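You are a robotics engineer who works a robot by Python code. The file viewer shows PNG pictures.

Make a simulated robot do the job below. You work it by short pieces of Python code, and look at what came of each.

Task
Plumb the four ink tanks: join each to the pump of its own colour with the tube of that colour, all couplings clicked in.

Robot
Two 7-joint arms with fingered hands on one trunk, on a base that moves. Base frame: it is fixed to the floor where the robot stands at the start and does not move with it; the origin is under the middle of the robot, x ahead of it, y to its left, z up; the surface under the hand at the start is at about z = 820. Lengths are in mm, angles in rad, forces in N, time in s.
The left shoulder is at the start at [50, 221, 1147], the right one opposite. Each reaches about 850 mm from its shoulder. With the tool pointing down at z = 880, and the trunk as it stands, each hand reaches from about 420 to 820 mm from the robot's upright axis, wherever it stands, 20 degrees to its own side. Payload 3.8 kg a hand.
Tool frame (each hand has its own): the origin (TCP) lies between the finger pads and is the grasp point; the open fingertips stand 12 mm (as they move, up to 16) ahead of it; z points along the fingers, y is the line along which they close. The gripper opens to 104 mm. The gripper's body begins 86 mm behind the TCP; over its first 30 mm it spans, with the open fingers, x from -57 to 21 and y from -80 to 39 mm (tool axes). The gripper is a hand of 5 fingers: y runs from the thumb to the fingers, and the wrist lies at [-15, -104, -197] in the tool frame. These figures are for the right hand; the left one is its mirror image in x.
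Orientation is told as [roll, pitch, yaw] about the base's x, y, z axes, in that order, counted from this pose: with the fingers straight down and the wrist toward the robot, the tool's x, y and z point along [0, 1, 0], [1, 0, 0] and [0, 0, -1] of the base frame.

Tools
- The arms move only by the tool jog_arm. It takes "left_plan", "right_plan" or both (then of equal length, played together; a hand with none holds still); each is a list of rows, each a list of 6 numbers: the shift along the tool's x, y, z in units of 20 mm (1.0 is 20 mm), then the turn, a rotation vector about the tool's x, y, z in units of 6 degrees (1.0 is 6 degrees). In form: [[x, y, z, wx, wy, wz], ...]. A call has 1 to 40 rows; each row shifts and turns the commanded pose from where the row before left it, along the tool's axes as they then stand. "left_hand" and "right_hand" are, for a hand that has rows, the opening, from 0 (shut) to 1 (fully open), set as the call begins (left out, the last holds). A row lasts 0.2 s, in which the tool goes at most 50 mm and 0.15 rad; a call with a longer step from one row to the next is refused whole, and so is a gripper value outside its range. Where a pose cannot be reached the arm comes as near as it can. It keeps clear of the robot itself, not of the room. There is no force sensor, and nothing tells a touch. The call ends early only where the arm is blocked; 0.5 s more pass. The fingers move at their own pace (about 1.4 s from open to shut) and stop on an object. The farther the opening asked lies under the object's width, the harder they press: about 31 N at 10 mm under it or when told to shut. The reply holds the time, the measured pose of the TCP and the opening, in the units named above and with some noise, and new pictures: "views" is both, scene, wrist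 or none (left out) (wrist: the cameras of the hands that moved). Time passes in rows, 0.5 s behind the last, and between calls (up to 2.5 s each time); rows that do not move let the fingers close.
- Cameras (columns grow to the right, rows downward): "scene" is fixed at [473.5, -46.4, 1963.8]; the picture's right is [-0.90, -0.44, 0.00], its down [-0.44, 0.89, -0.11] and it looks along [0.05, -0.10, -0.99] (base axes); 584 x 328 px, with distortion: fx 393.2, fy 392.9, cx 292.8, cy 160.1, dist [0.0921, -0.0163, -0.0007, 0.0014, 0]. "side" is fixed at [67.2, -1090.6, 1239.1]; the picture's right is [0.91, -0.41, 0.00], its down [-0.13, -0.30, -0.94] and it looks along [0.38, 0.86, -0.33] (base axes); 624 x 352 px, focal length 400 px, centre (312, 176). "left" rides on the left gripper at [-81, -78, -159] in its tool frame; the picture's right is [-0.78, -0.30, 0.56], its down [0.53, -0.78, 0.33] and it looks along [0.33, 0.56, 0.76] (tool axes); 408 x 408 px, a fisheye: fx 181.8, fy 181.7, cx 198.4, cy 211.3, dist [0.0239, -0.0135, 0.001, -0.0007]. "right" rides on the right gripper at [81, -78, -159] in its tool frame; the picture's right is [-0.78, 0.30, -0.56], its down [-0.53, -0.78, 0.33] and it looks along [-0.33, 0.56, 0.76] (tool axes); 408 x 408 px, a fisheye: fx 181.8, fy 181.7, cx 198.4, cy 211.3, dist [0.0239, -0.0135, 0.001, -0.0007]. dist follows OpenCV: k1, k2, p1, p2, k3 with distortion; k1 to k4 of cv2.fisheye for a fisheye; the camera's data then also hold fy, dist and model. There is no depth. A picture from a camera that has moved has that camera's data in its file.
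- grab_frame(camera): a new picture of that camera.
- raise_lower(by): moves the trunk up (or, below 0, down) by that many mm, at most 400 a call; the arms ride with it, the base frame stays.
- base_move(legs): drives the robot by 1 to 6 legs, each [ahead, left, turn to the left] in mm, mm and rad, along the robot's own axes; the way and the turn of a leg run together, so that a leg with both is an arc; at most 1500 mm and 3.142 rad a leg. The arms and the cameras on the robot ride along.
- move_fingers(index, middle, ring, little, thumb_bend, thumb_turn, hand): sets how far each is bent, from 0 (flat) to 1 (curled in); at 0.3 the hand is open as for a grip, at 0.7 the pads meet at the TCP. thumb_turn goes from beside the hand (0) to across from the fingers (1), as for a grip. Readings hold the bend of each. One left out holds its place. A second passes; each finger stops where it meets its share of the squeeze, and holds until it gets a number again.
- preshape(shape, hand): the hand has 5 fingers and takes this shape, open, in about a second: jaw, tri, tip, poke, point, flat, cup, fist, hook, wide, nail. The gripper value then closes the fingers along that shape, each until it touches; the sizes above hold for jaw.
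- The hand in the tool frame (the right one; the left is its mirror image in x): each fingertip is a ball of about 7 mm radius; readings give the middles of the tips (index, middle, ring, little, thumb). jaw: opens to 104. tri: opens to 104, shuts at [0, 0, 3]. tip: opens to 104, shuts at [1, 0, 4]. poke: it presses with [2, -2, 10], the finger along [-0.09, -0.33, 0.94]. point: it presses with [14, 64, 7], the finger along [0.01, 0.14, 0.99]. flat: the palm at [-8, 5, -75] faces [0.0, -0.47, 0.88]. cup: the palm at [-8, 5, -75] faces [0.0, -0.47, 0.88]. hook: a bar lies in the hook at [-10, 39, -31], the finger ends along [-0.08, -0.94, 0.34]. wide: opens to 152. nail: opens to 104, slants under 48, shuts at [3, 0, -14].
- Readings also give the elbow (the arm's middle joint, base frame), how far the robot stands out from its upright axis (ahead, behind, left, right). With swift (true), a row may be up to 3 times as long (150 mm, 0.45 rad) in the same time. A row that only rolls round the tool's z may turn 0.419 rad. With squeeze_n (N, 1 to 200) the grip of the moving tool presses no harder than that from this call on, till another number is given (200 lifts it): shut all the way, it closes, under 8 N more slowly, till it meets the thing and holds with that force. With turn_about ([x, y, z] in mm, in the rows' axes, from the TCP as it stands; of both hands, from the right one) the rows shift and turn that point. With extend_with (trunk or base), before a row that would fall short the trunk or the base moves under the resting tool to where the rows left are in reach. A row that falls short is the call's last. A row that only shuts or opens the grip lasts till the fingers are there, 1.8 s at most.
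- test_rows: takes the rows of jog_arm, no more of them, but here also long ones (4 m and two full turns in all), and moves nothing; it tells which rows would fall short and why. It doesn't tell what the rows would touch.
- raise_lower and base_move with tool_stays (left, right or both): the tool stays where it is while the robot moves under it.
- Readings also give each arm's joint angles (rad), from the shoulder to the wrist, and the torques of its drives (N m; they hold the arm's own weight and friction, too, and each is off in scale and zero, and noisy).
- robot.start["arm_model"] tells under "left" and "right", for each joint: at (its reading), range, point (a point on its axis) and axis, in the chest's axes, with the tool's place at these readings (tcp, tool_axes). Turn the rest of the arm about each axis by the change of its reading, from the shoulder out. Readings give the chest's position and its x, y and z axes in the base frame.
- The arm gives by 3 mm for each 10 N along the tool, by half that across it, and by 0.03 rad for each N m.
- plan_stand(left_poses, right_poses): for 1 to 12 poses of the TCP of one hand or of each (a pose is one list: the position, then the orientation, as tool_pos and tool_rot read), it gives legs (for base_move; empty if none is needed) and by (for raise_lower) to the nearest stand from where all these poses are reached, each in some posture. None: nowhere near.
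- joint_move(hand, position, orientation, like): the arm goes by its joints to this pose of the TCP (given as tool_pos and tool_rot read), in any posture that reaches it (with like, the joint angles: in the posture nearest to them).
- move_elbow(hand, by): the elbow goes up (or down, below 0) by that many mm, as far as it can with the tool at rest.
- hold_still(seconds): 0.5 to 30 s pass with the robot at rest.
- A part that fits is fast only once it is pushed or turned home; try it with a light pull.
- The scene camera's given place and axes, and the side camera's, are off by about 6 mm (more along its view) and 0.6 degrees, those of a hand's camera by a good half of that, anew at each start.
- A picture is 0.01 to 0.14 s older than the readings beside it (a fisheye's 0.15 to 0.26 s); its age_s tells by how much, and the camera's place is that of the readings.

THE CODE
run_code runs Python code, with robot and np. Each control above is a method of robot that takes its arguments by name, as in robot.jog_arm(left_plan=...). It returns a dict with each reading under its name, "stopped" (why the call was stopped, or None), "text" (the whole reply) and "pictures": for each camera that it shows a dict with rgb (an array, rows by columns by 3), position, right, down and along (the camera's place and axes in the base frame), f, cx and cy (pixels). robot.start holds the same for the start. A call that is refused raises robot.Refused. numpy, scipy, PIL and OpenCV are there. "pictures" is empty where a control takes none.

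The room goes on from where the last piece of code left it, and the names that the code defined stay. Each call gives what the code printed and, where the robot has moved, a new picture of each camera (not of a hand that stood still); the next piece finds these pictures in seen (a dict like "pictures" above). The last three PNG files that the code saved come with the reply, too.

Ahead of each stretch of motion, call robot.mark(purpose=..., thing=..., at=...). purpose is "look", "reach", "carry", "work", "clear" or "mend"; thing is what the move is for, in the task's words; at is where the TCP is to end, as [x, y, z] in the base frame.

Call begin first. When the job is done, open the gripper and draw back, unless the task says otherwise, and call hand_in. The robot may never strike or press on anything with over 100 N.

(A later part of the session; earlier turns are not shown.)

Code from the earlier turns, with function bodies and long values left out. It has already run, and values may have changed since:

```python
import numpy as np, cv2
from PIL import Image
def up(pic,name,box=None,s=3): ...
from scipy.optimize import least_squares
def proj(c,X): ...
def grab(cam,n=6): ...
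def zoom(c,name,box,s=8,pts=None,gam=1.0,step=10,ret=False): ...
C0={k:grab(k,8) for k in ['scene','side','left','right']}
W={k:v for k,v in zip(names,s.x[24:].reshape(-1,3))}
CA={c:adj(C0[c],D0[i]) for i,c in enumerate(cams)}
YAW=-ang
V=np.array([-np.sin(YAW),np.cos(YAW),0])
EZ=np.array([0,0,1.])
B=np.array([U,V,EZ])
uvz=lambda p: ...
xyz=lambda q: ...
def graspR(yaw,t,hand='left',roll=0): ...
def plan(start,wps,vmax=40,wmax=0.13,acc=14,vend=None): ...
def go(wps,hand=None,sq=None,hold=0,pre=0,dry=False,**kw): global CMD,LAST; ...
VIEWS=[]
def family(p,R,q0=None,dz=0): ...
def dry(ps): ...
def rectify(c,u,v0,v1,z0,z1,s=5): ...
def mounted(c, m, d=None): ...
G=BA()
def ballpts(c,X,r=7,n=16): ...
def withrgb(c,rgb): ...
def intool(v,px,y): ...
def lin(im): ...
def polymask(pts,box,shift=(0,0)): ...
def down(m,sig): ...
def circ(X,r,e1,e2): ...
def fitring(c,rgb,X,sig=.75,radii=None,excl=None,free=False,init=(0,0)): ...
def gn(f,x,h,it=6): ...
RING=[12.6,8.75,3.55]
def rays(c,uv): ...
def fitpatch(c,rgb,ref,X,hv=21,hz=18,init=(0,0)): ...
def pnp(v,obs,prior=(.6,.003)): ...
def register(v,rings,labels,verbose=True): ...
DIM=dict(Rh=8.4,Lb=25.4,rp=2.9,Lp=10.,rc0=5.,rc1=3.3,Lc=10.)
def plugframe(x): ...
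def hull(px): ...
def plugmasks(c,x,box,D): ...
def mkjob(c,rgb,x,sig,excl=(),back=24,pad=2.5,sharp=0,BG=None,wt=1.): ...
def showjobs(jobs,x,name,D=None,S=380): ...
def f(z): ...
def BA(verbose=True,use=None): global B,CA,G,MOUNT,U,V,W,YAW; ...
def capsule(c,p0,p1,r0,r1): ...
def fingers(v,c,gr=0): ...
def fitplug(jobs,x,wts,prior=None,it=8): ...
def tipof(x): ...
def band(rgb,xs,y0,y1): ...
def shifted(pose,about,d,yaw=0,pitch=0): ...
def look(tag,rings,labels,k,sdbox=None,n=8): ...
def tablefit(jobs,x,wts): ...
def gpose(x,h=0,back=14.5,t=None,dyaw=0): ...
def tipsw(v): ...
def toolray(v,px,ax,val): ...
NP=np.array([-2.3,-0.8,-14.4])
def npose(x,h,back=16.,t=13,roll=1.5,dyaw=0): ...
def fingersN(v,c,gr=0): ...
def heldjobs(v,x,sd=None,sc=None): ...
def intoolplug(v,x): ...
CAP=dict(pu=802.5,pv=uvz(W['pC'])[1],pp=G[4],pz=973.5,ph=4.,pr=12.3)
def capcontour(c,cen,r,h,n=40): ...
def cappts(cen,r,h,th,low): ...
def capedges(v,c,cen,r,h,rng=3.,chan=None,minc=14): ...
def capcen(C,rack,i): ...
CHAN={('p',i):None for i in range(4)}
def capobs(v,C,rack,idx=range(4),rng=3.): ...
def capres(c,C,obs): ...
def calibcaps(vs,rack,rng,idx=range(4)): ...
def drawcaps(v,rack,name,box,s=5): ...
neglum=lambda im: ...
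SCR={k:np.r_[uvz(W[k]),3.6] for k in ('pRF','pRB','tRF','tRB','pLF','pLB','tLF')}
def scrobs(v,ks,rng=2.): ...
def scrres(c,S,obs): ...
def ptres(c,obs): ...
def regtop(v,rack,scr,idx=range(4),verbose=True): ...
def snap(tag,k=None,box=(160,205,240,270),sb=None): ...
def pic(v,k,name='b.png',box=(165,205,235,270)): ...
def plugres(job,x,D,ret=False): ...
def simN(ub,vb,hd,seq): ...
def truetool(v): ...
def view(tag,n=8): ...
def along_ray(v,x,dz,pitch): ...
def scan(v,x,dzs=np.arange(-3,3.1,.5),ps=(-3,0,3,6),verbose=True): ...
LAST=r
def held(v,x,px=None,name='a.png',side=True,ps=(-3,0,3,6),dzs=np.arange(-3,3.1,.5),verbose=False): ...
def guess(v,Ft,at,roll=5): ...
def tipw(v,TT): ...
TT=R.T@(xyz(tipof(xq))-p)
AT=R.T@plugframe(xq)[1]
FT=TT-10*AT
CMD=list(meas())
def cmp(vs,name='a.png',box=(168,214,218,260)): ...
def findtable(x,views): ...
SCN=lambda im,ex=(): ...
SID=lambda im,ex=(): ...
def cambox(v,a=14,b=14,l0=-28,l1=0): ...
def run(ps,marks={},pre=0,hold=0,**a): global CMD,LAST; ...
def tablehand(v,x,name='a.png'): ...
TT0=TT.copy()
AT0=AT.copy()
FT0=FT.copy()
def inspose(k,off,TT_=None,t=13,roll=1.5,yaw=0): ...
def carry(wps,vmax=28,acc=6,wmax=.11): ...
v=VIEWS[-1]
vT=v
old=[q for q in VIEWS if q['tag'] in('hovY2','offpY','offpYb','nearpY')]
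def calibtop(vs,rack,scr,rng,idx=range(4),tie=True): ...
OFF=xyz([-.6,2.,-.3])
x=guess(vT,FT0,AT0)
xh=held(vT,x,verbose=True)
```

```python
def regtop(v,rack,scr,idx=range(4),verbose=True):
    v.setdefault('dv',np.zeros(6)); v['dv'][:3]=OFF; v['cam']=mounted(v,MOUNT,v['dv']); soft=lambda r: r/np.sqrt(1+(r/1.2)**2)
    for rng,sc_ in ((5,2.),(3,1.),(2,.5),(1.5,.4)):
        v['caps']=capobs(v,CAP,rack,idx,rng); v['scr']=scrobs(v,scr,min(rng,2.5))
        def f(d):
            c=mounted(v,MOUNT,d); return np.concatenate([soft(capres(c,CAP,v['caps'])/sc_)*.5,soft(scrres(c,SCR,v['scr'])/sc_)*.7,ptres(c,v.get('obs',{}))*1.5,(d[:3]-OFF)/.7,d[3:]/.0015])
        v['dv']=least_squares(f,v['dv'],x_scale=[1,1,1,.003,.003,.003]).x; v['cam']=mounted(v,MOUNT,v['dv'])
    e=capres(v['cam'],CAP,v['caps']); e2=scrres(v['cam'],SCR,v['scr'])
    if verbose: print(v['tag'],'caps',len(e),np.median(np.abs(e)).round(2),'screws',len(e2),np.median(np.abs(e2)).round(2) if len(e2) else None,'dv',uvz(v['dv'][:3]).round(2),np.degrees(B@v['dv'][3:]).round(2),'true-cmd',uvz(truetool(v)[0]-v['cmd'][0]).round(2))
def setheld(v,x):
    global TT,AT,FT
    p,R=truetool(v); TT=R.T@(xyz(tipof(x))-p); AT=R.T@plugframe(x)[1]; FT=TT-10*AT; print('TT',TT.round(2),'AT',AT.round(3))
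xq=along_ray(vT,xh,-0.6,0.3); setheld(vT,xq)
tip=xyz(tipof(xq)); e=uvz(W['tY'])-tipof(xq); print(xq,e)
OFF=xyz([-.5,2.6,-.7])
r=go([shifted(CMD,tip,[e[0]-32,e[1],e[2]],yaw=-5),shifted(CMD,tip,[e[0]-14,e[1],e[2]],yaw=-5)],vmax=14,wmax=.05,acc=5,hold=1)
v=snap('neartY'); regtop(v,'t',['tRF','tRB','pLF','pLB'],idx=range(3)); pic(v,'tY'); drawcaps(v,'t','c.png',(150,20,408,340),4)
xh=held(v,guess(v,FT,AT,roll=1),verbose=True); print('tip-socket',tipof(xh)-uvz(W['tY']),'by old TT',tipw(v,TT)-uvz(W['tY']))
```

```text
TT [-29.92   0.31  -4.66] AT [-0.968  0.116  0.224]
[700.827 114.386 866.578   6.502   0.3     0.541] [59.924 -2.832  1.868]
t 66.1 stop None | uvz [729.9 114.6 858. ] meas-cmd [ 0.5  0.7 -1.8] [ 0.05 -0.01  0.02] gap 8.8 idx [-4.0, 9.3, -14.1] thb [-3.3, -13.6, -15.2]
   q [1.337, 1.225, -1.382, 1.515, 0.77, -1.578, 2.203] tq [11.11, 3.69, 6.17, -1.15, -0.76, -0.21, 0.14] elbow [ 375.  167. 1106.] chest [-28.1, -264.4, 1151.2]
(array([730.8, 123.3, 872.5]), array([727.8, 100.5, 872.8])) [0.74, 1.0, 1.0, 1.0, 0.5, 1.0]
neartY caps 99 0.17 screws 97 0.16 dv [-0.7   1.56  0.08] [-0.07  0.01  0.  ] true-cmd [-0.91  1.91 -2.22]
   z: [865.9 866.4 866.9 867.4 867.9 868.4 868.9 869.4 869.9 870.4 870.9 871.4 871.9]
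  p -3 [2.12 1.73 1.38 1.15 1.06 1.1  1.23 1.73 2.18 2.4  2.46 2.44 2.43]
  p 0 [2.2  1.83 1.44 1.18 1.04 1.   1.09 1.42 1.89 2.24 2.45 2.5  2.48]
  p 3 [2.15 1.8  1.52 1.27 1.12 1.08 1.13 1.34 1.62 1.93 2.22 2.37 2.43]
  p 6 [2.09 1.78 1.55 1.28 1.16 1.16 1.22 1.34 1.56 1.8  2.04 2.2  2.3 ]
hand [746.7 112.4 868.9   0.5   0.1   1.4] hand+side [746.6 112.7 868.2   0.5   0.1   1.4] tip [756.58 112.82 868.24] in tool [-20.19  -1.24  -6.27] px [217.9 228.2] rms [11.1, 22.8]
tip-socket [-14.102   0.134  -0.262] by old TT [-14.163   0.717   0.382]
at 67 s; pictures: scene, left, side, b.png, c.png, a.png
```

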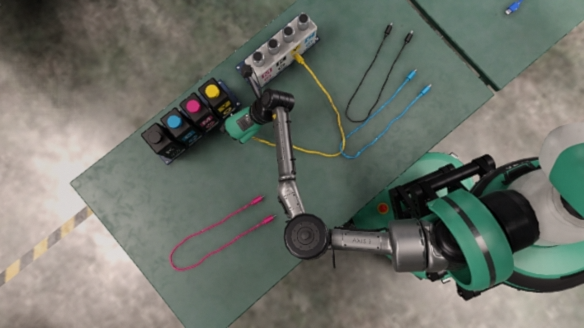

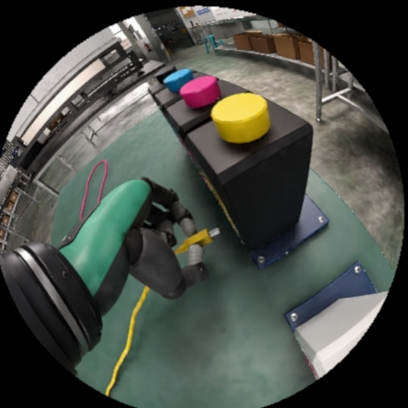

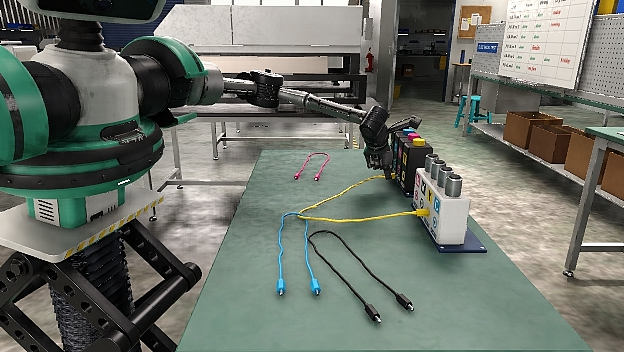

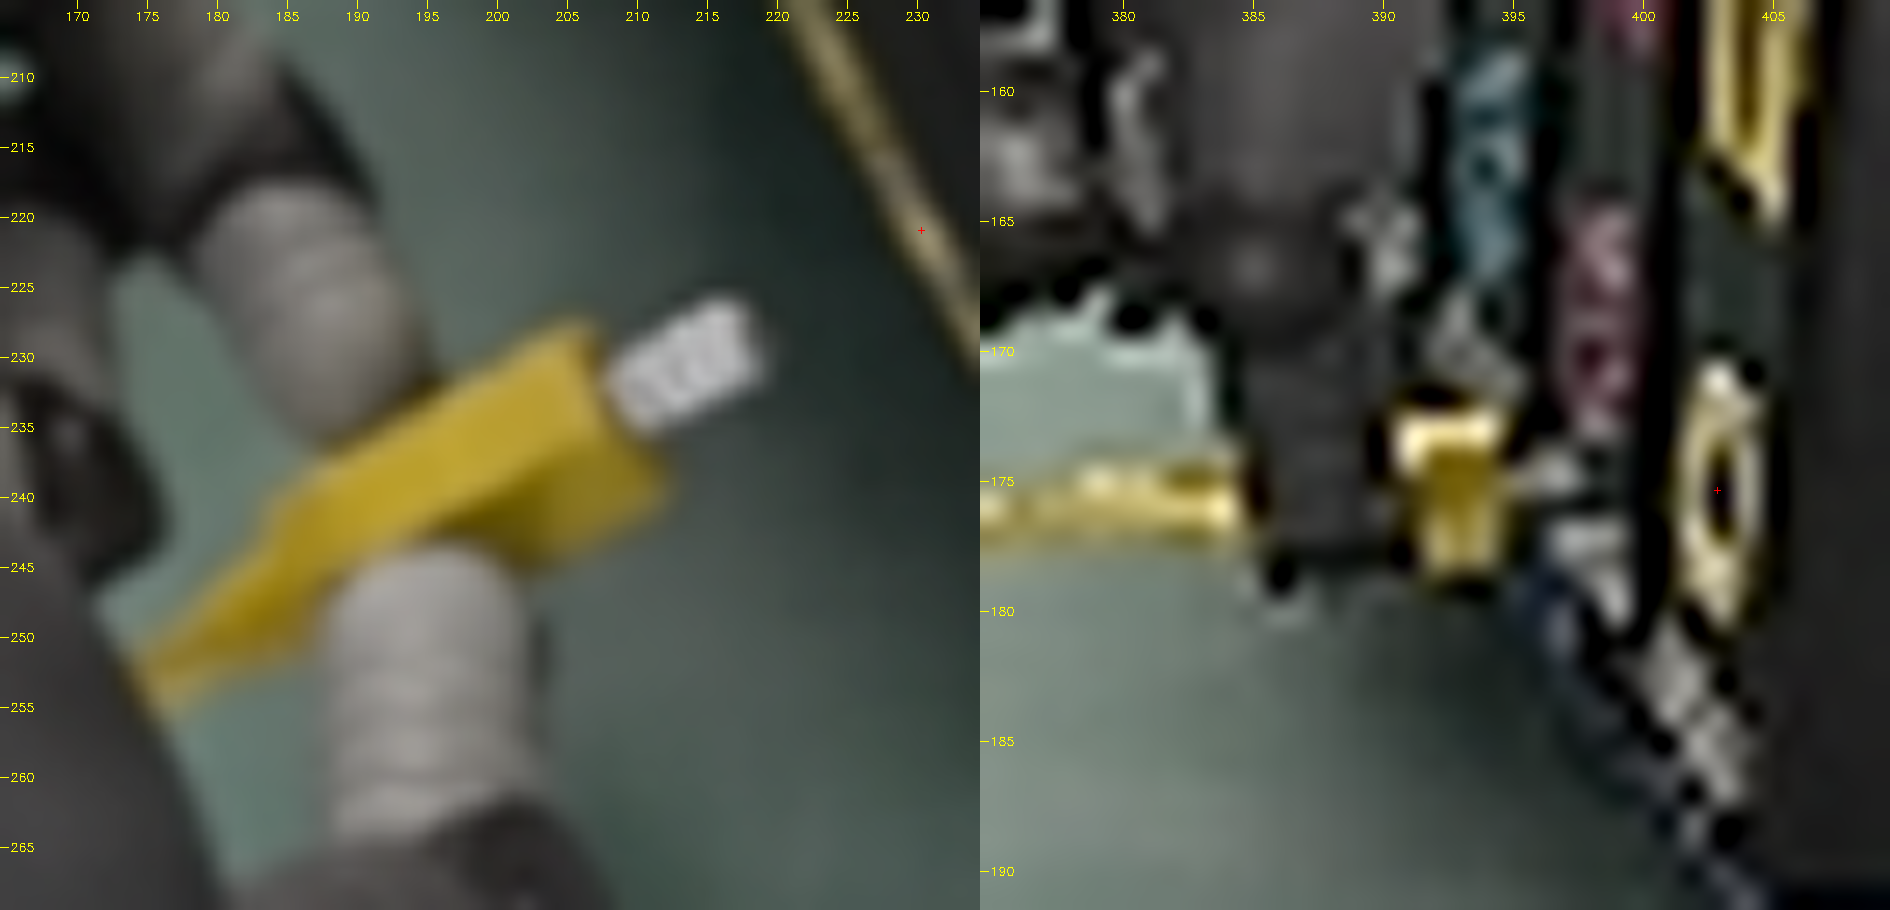

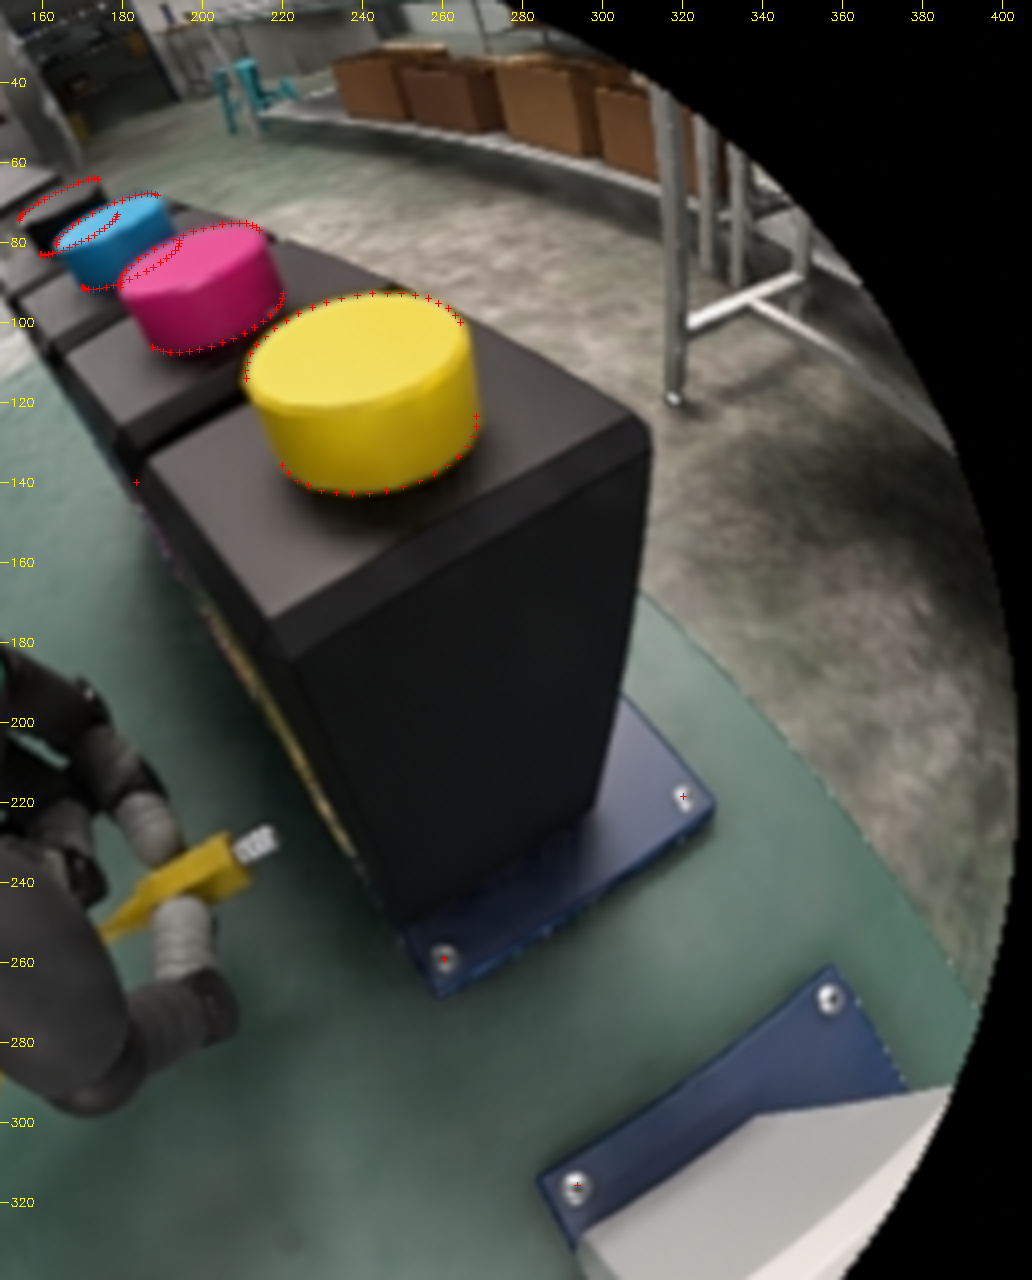

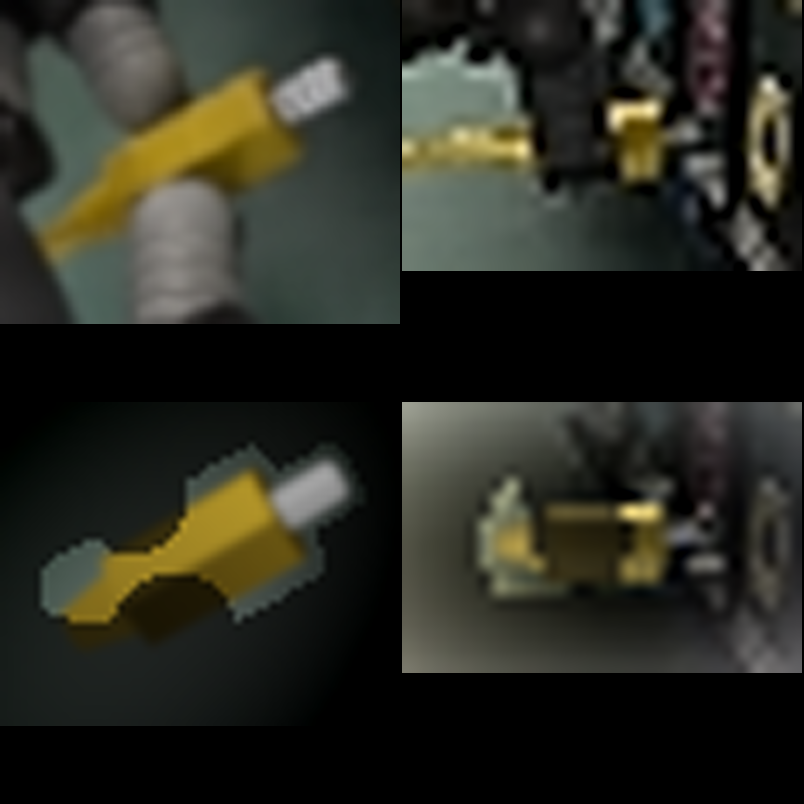

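```python
vnear=v; setheld(v,along_ray(v,xh,.25,.2)); e=uvz(W['tY'])-tipw(v,TT); print(e)
robot.mark(purpose='work',thing='yellow coupling into the yellow tank',at=[float(q) for q in CMD[0]+xyz(e+[10,0,0])])
def feed(k,e,rack,scr,idx,depth=5):
    vprev=VIEWS[-1]
    go([(CMD[0]+xyz([e[0]*.5,e[1],e[2]]),CMD[1]),(CMD[0]+xyz(e+[depth,0,0]),CMD[1])],vmax=6,acc=4,vend=(2.5,5))
    return check(k,rack,scr,idx,'fed'+k,[vprev])
def check(k,rack,scr,idx,tag,prev):
    v=snap(tag); regtop(v,rack,scr,idx); pic(v,k); print('tip-socket (if no slip)',(tipw(v,TT)-uvz(W[k])).round(2)); cmp(prev+[v]); return v
TS=['tRF','tRB','pLF','pLB']
v=feed('tY',e,'t',TS,range(3))
```

```text
TT [-30.    -0.41  -4.29] AT [-0.97   0.095  0.222]
[14.069  0.012 -0.014]
t 68.6 stop None | uvz [748.3 114.4 858.9] meas-cmd [-0.2  0.5 -0.9] [ 0.05 -0.01  0.02] gap 7.2 idx [-3.9, 9.9, -12.5] thb [-0.3, -13.6, -15.2]
   q [1.375, 1.169, -1.412, 1.417, 0.773, -1.553, 2.171] tq [13.19, 2.74, 6.82, -1.79, -1.26, 0.39, 0.31] elbow [ 388.  153. 1104.] chest [-27.7, -264.4, 1152.2]
(array([749.5, 123.7, 872.5]), array([743.3, 100.6, 873.7])) [0.74, 1.0, 1.0, 1.0, 0.5, 1.0]
fedtY caps 98 0.19 screws 91 0.27 dv [-0.88  1.86 -0.56] [-0.1   0.02  0.01] true-cmd [-1.82  1.9  -1.31]
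tip-socket (if no slip) [ 4.08 -0.04  0.93]
at 69 s; pictures: scene, left, side, b.png, a.png
```

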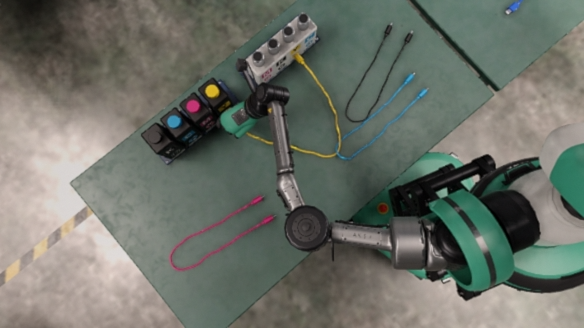

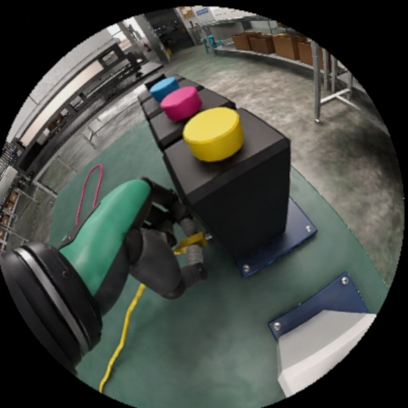

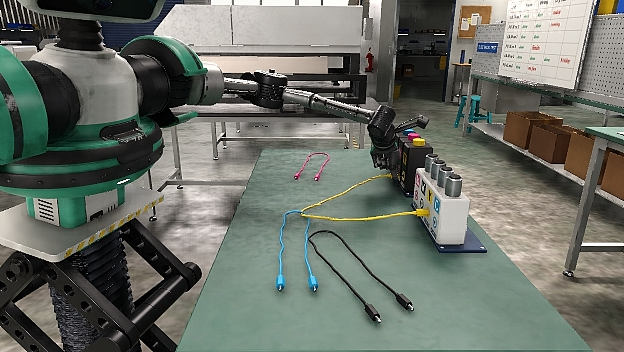

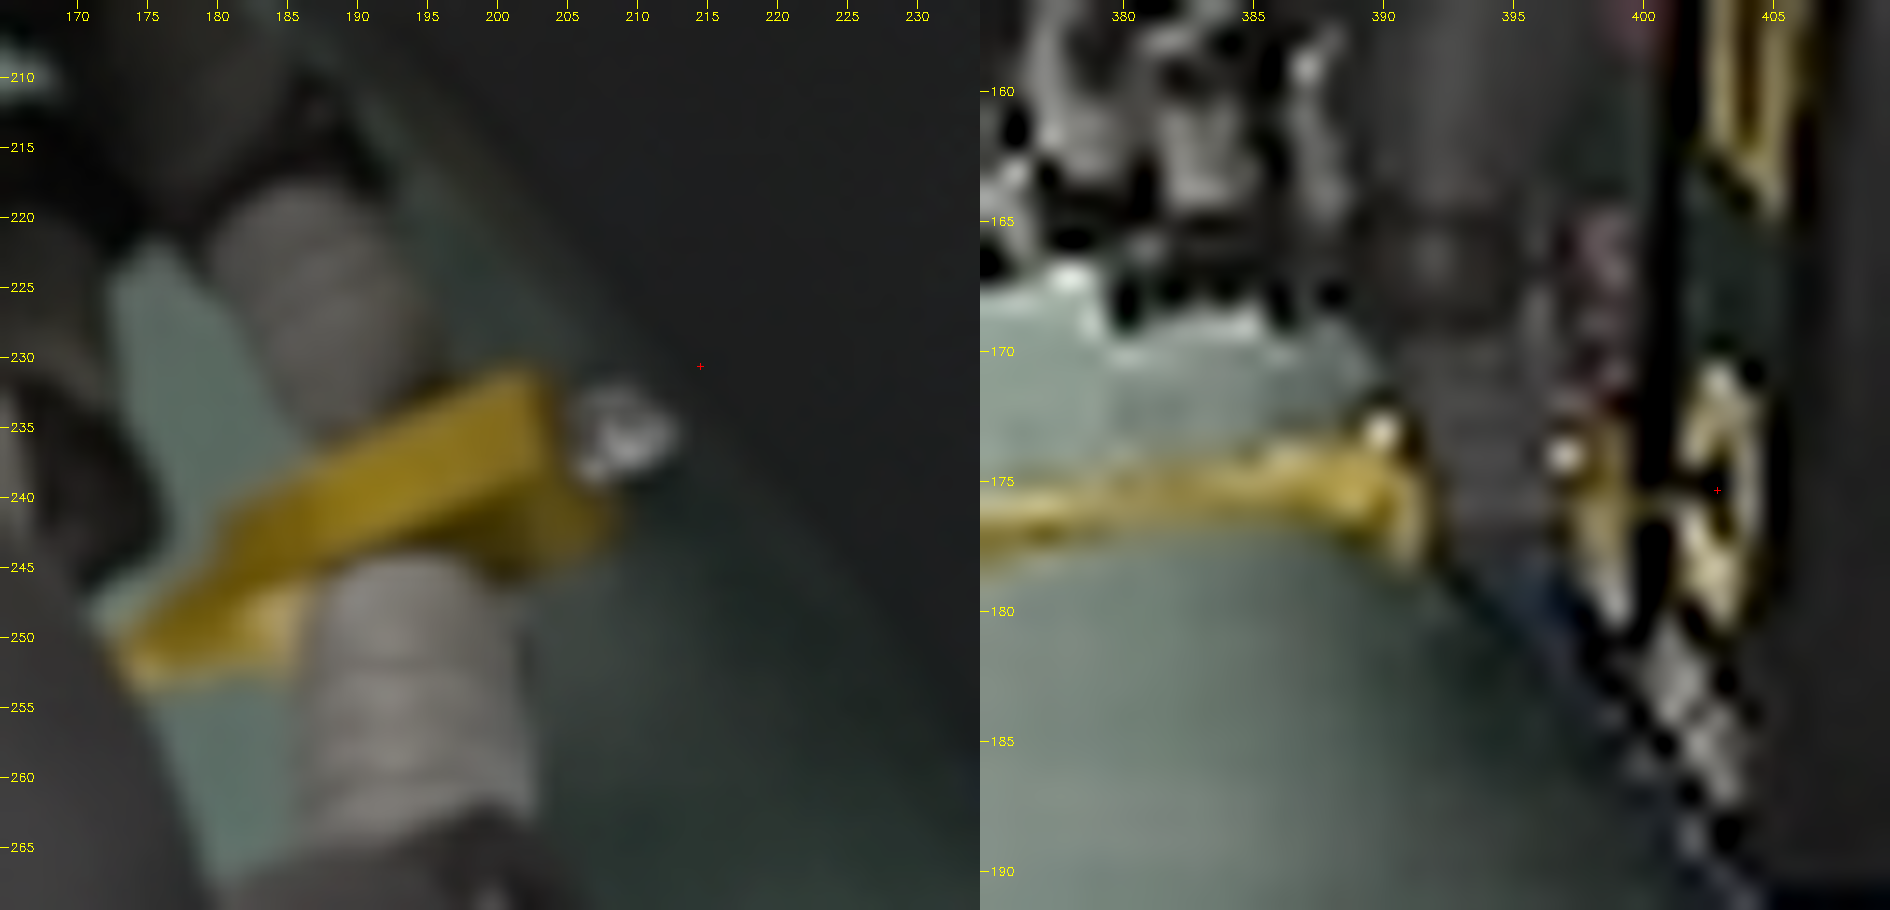

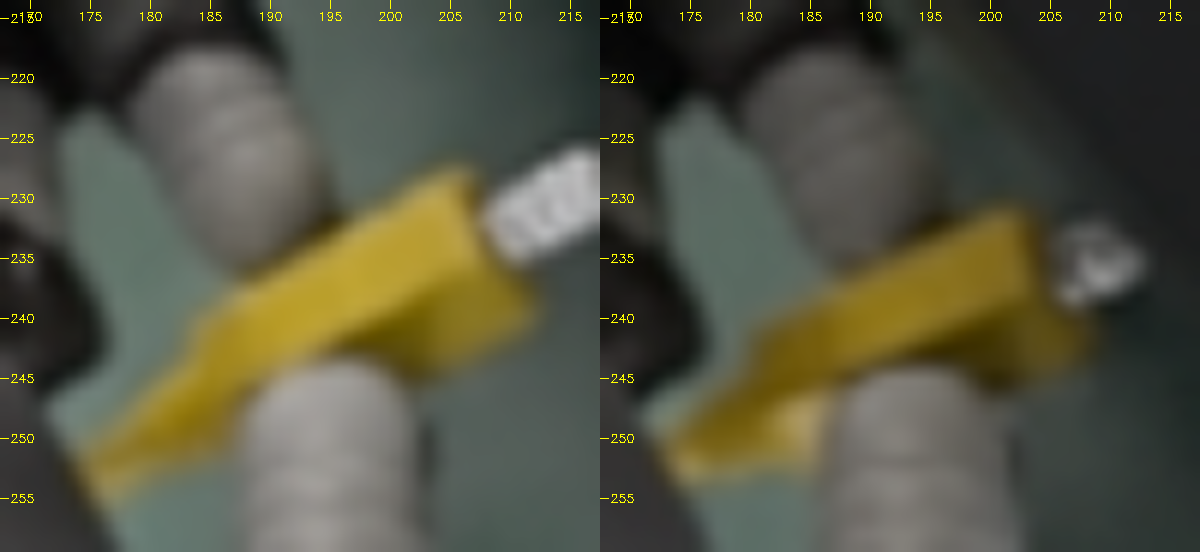

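```python
import inspect
print([v['tag'] for v in VIEWS]); print(LAST.keys()); print(DIM, TT, AT, FT, OFF, TS)
v=VIEWS[-1]; pic(v,'tY'); cmp([vnear,v]); zoom(v,'c.png',(120,150,300,330),5)
```

```text
['start2', 'hovY2', 'atY2', 'gripY2', 'offpY', 'nearpY', 'atY2b', 'downY2b', 'gripY2b', 'offpYb', 'hovNail', 'downNail', 'gripNail', 'liftNail', 'liftNail2', 'offpYc', 'afterbase', 'nearpYc', 'inpY1', 'inpY2', 'inpY3', 'inpY4', 'pullpY', 'downY1', 'gripY1', 'offtY', 'neartY', 'fedtY']
dict_keys(['stopped', 'text', 'clock', 'left_tool_pos', 'left_tool_rot', 'left_finger_gap', 'left_shape', 'left_bend', 'left_fingertips', 'left_joint angles', 'left_joint torques', 'left_elbow', 'right_tool_pos', 'right_tool_rot', 'right_finger_gap', 'right_shape', 'right_bend', 'right_fingertips', 'right_joint angles', 'right_joint torques', 'right_elbow', "left joints allow a turn about the tool's z of", 'trunk travel left (down, up)', 'robot x, y, heading', 'stands out', 'chest position', 'chest axes', 'pictures'])
{'Rh': 8.35, 'Lb': 25.3, 'rp': 3.0, 'Lp': 10.0, 'rc0': 5.3, 'rc1': 3.3, 'Lc': 10.0} [-29.998  -0.414  -4.288] [-0.97   0.095  0.222] [-20.295  -1.364  -6.511] [ 0.593  2.58  -0.7  ] ['tRF', 'tRB', 'pLF', 'pLB']
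at 69 s; pictures: b.png, a.png, c.png
```

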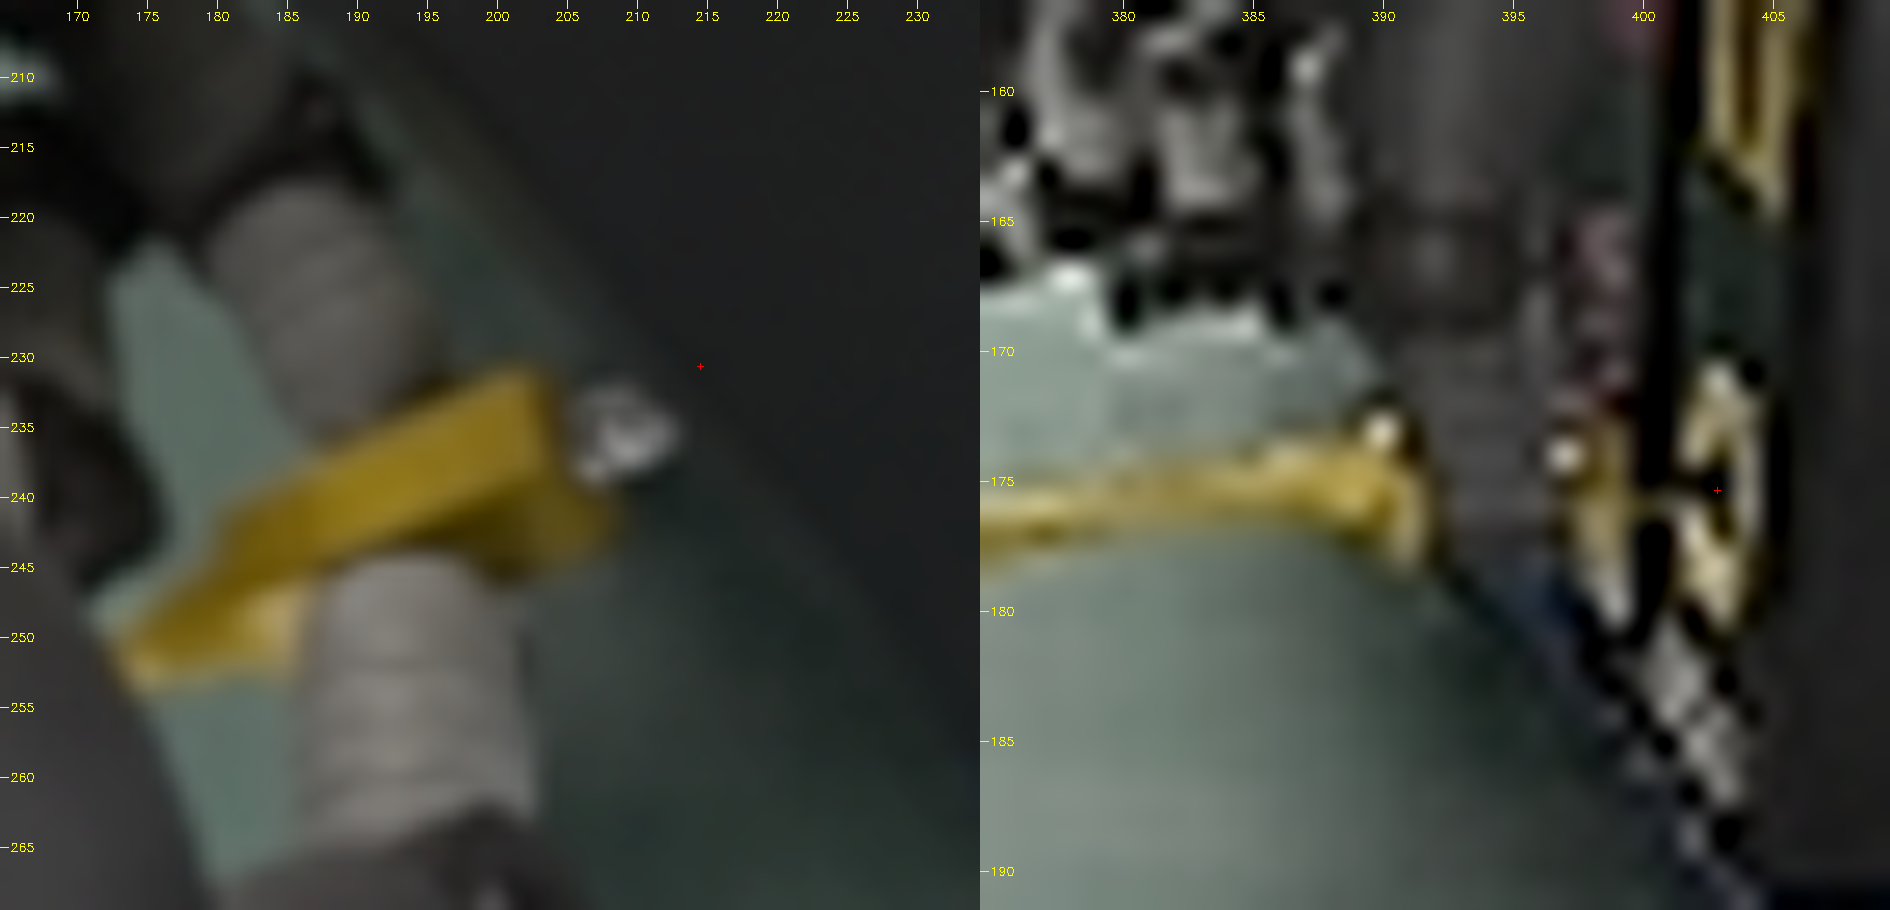

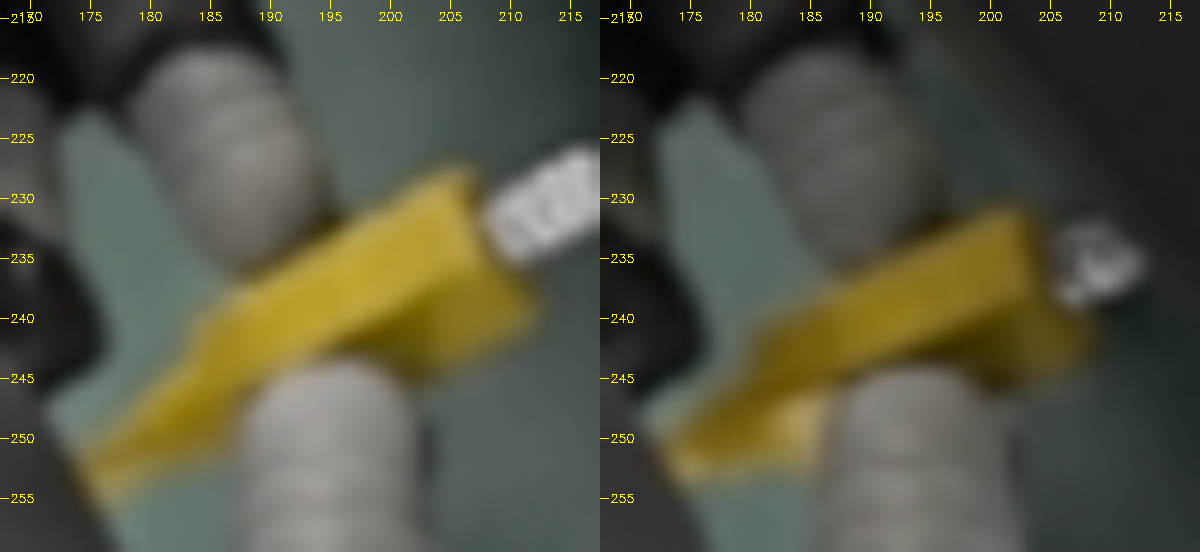

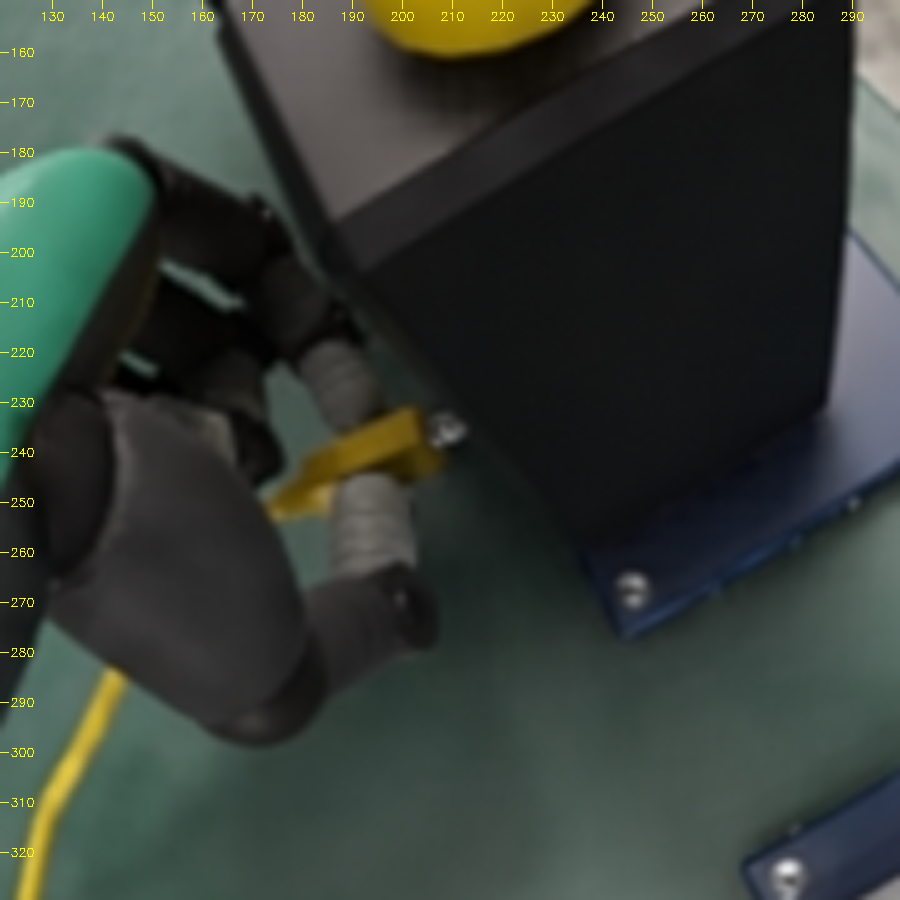

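```python
v=VIEWS[-1]
x0=guess(v,FT,AT); print(x0.round(1), uvz(W['tY']))
xh=held(v,x0,px=(205,236.5),verbose=True)
print('tip - socket',(tipof(xh)-uvz(W['tY'])).round(2))
print('cam',uvz(v['cam']['position']).round(1))
for t in ['nearpYc','inpY1','inpY2']:
    q=[w for w in VIEWS if w['tag']==t][0]; print(t, uvz(q['cam']['position']).round(1), uvz(q['cmd'][0]).round(1))
cmp([w for w in VIEWS if w['tag'] in ('nearpYc','inpY1','inpY2')],'b.png')
```

```text
[764.8 112.6 869.4   0.4   0.2   5. ] [770.686 112.686 868.498]
   z: [866.4 866.9 867.4 867.9 868.4 868.9 869.4 869.9 870.4 870.9 871.4 871.9 872.4]
  p -3 [1.51 1.35 1.17 1.08 1.02 1.   1.04 1.09 1.21 1.3  1.41 1.59 1.71]
  p 0 [1.54 1.32 1.17 1.09 1.03 1.01 1.02 1.09 1.15 1.22 1.31 1.47 1.57]
  p 3 [1.56 1.4  1.28 1.2  1.18 1.19 1.21 1.22 1.25 1.29 1.4  1.45 1.49]
  p 6 [1.53 1.41 1.36 1.31 1.32 1.37 1.43 1.46 1.52 1.53 1.57 1.56 1.57]
hand [759.2 111.5 869.4  -0.1   0.2  -1.2] hand+side [759.1 111.7 868.9   0.8  -1.6  -1.2] tip [769.13 111.88 868.61] in tool [-14.79  -2.71  -7.3 ] px [213.5 232. ] rms [14.1, 16.3]
tip - socket [-1.56 -0.81  0.11]
cam [ 785.7   29.  1026.5]
nearpYc [ 785.3 -222.7 1026. ] [ 741.9 -138.   859.2]
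inpY1 [ 789.5 -223.7 1025.8] [ 747.9 -139.   859. ]
inpY2 [ 794.  -223.1 1025.5] [ 752.9 -139.   859. ]
at 69 s; pictures: a.png, b.png
```

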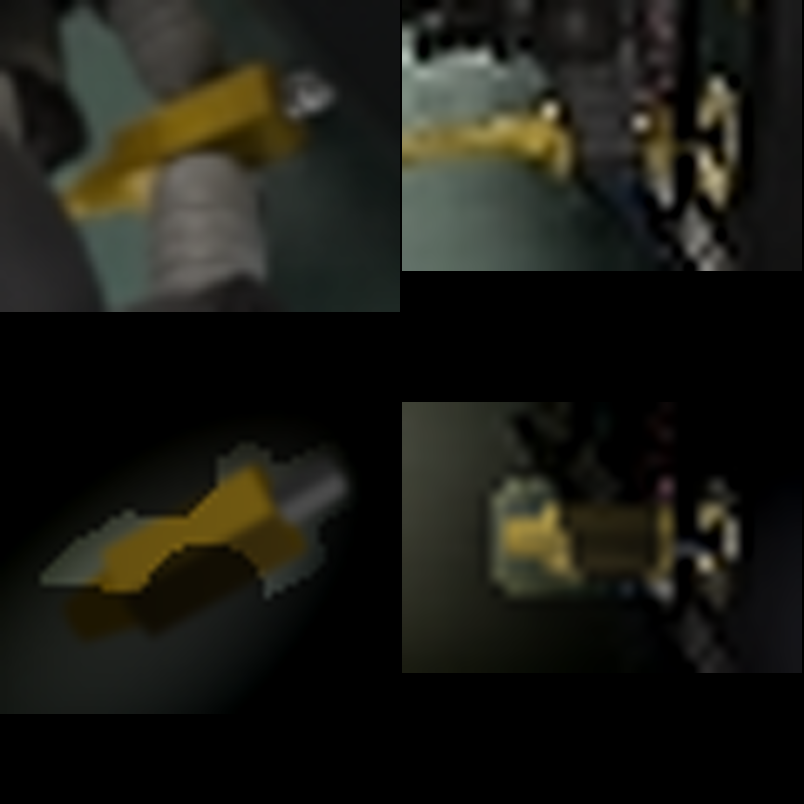

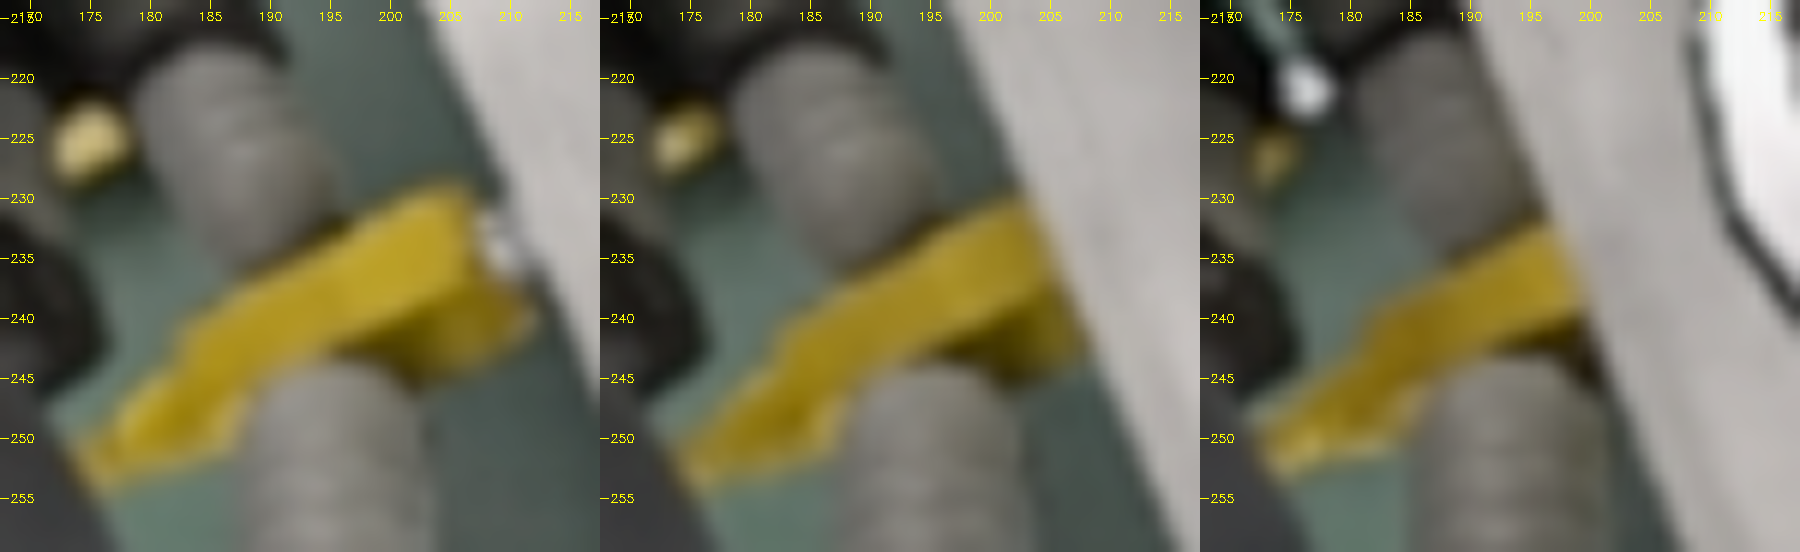

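```python
ims=[]
for t in ['offtY','neartY','fedtY']:
    q=[w for w in VIEWS if w['tag']==t][0]; s=proj(q['cam'],W['tY']).astype(int)
    print(t,uvz(q['cam']['position']).round(1),uvz(q['dv'][:3]).round(2),s)
    ims.append(zoom(q,None,(s[0]-30,s[1]-30,s[0]+30,s[1]+30),10,ret=True,gam=.6,pts=proj(q['cam'],[W['tY']]),step=5))
Image.fromarray(np.hstack(ims)).save('a.png')
print(CAP,SCR)
```

```text
offtY [ 728.4   32.5 1023.4] [-0.47  2.88 -0.88] [273 201]
neartY [ 767.7   29.1 1025.6] [-0.7   1.56  0.08] [230 220]
fedtY [ 785.7   29.  1026.5] [-0.88  1.86 -0.56] [214 230]
{'pu': np.float64(800.9700666666758), 'pv': np.float64(-193.7311527845653), 'pp': np.float64(52.08370469042295), 'pz': np.float64(974.3319529477693), 'ph': np.float64(3.6114927830285852), 'pr': np.float64(11.015946855231888), 'tu': np.float64(805.4145364420739), 'tv': np.float64(112.68300395784097), 'tp': np.float64(61.65654241577402), 'tz': np.float64(974.6298594672834), 'th': np.float64(14.598624656719277), 'tr': np.float64(15.135721845335121)} {'pRF': array([ 779.63 , -232.723,  828.3  ,    3.761]), 'pRB': array([ 864.001, -232.455,  827.866,    3.51 ]), 'tRF': array([779.214,  73.922, 828.1  ,   3.524]), 'tRB': array([863.133,  74.242, 828.101,   3.392]), 'pLF': array([779.578,   2.369, 828.1  ,   3.422]), 'pLB': array([863.272,   3.159, 828.099,   3.405]), 'tLF': array([778.05 , 338.862, 828.1  ,   3.6  ])}
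at 69 s; pictures: a.png
```

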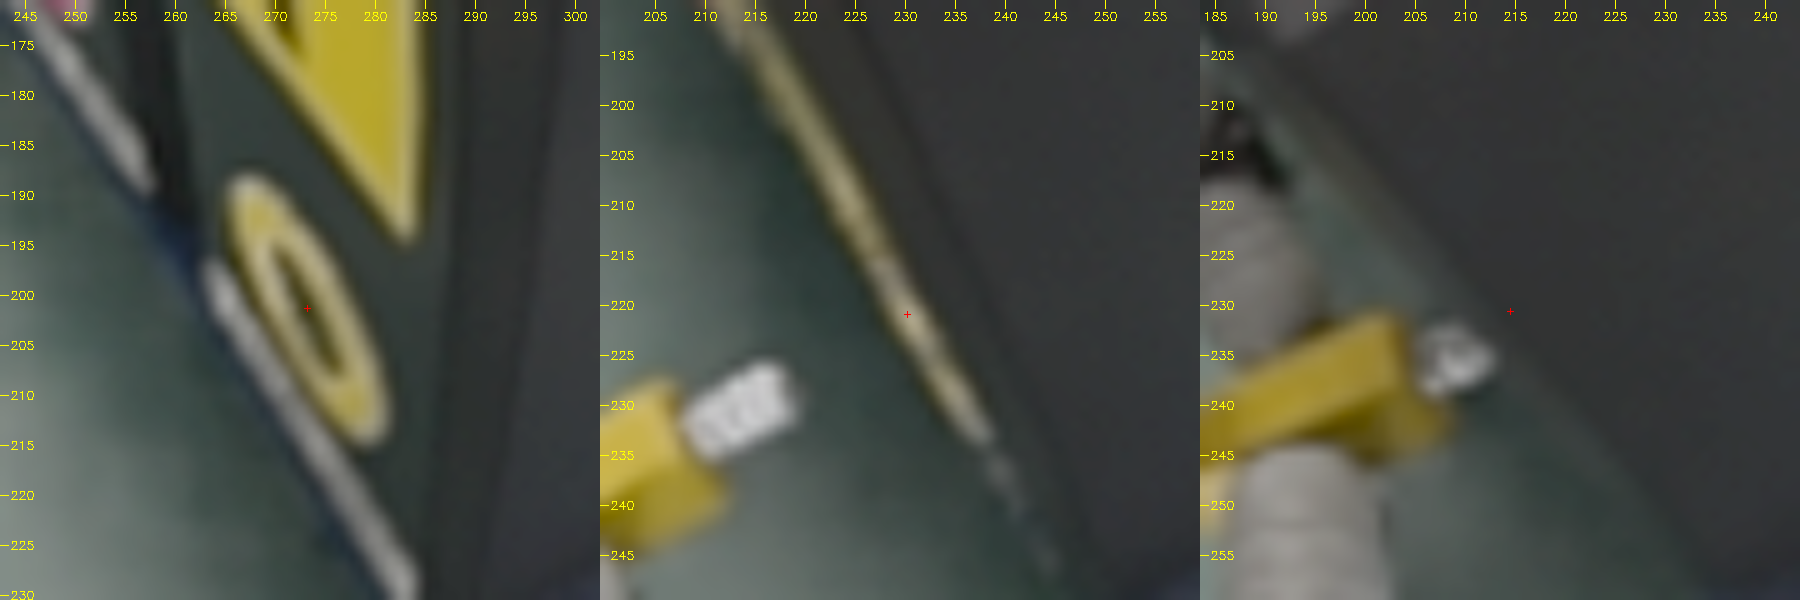

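```python
print(RING,NP)
q=[w for w in VIEWS if w['tag']=='neartY'][0]; s=proj(q['cam'],W['tY']).astype(int)
q0=[w for w in VIEWS if w['tag']=='offtY'][0]; s0=proj(q0['cam'],W['tY']).astype(int)
a=zoom(q,None,(s[0]-20,s[1]-20,s[0]+20,s[1]+20),20,ret=True,gam=.6,pts=proj(q['cam'],circ(W['tY'],RING[0],V,EZ))[::2],step=5)
b=zoom(q0,None,(s0[0]-20,s0[1]-20,s0[0]+20,s0[1]+20),20,ret=True,gam=.6,pts=np.vstack([proj(q0['cam'],circ(W['tY'],r,V,EZ))[::3] for r in RING]),step=5)
Image.fromarray(np.hstack([a,b])).save('a.png')
for t in ['nearpYc','inpY1','inpY2','inpY3','inpY4']:
    w=[w for w in VIEWS if w['tag']==t][0]
    if 'cam' in w: print(t,(tipw(w,TT0)-uvz(W['pY'])).round(2), 'true-cmd',uvz(truetool(w)[0]-w['cmd'][0]).round(2),'meas-cmd',uvz(w['tool'][0]-w['cmd'][0]).round(2))
for t in ['offtY','neartY','fedtY']:
    w=[w for w in VIEWS if w['tag']==t][0]
    print(t,(tipw(w,TT)-uvz(W['tY'])).round(2), 'true-cmd',uvz(truetool(w)[0]-w['cmd'][0]).round(2),'meas-cmd',uvz(w['tool'][0]-w['cmd'][0]).round(2),w['tips'][[0,4]].tolist())
sd=grab('side',12); s=proj(CA['side'],W['tY']).astype(int)
ims=[zoom(z,None,(s[0]-16,s[1]-9,s[0]+6,s[1]+9),28,ret=True,gam=.8,step=2,pts=proj(CA['side'],W['tY'])) for z in (C0['side'],q['sd'],sd)]
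Image.fromarray(np.hstack(ims)).save('b.png')
```

```text
[12.6, 8.75, 3.55] [ -2.3  -0.8 -14.4]
nearpYc [-1.77  1.03  0.24] true-cmd [-0.14  0.51 -0.88] meas-cmd [ 0.85  0.43 -1.5 ]
inpY1 [2.14 0.04 0.1 ] true-cmd [-2.24  0.44 -0.8 ] meas-cmd [-0.02 -0.79 -0.1 ]
inpY2 [ 6.37  0.78 -0.21] true-cmd [-3.03  1.15 -1.09] meas-cmd [-1.5   0.66 -1.4 ]
inpY3 [ 9.61  0.8  -0.31] true-cmd [-5.8   1.57 -1.15] meas-cmd [-3.85  1.69 -1.2 ]
inpY4 [14.74 -0.08  0.38] true-cmd [-6.64  0.41 -0.49] meas-cmd [-6.13  0.06 -1.5 ]
offtY [-59.77   2.11  -2.23] true-cmd [-0.81  1.21 -2.69] meas-cmd [-0.32 -1.36 -2.36] [[-2.6, 10.2, -13.2], [-3.3, -13.6, -15.2]]
neartY [-14.07  -0.01   0.01] true-cmd [-0.91  1.91 -2.22] meas-cmd [ 0.48  0.71 -1.83] [[-4.0, 9.3, -14.1], [-3.3, -13.6, -15.2]]
fedtY [ 4.08 -0.04  0.93] true-cmd [-1.82  1.9  -1.31] meas-cmd [-0.24  0.49 -0.92] [[-3.9, 9.9, -12.5], [-0.3, -13.6, -15.2]]
at 70 s; pictures: a.png, b.png
```

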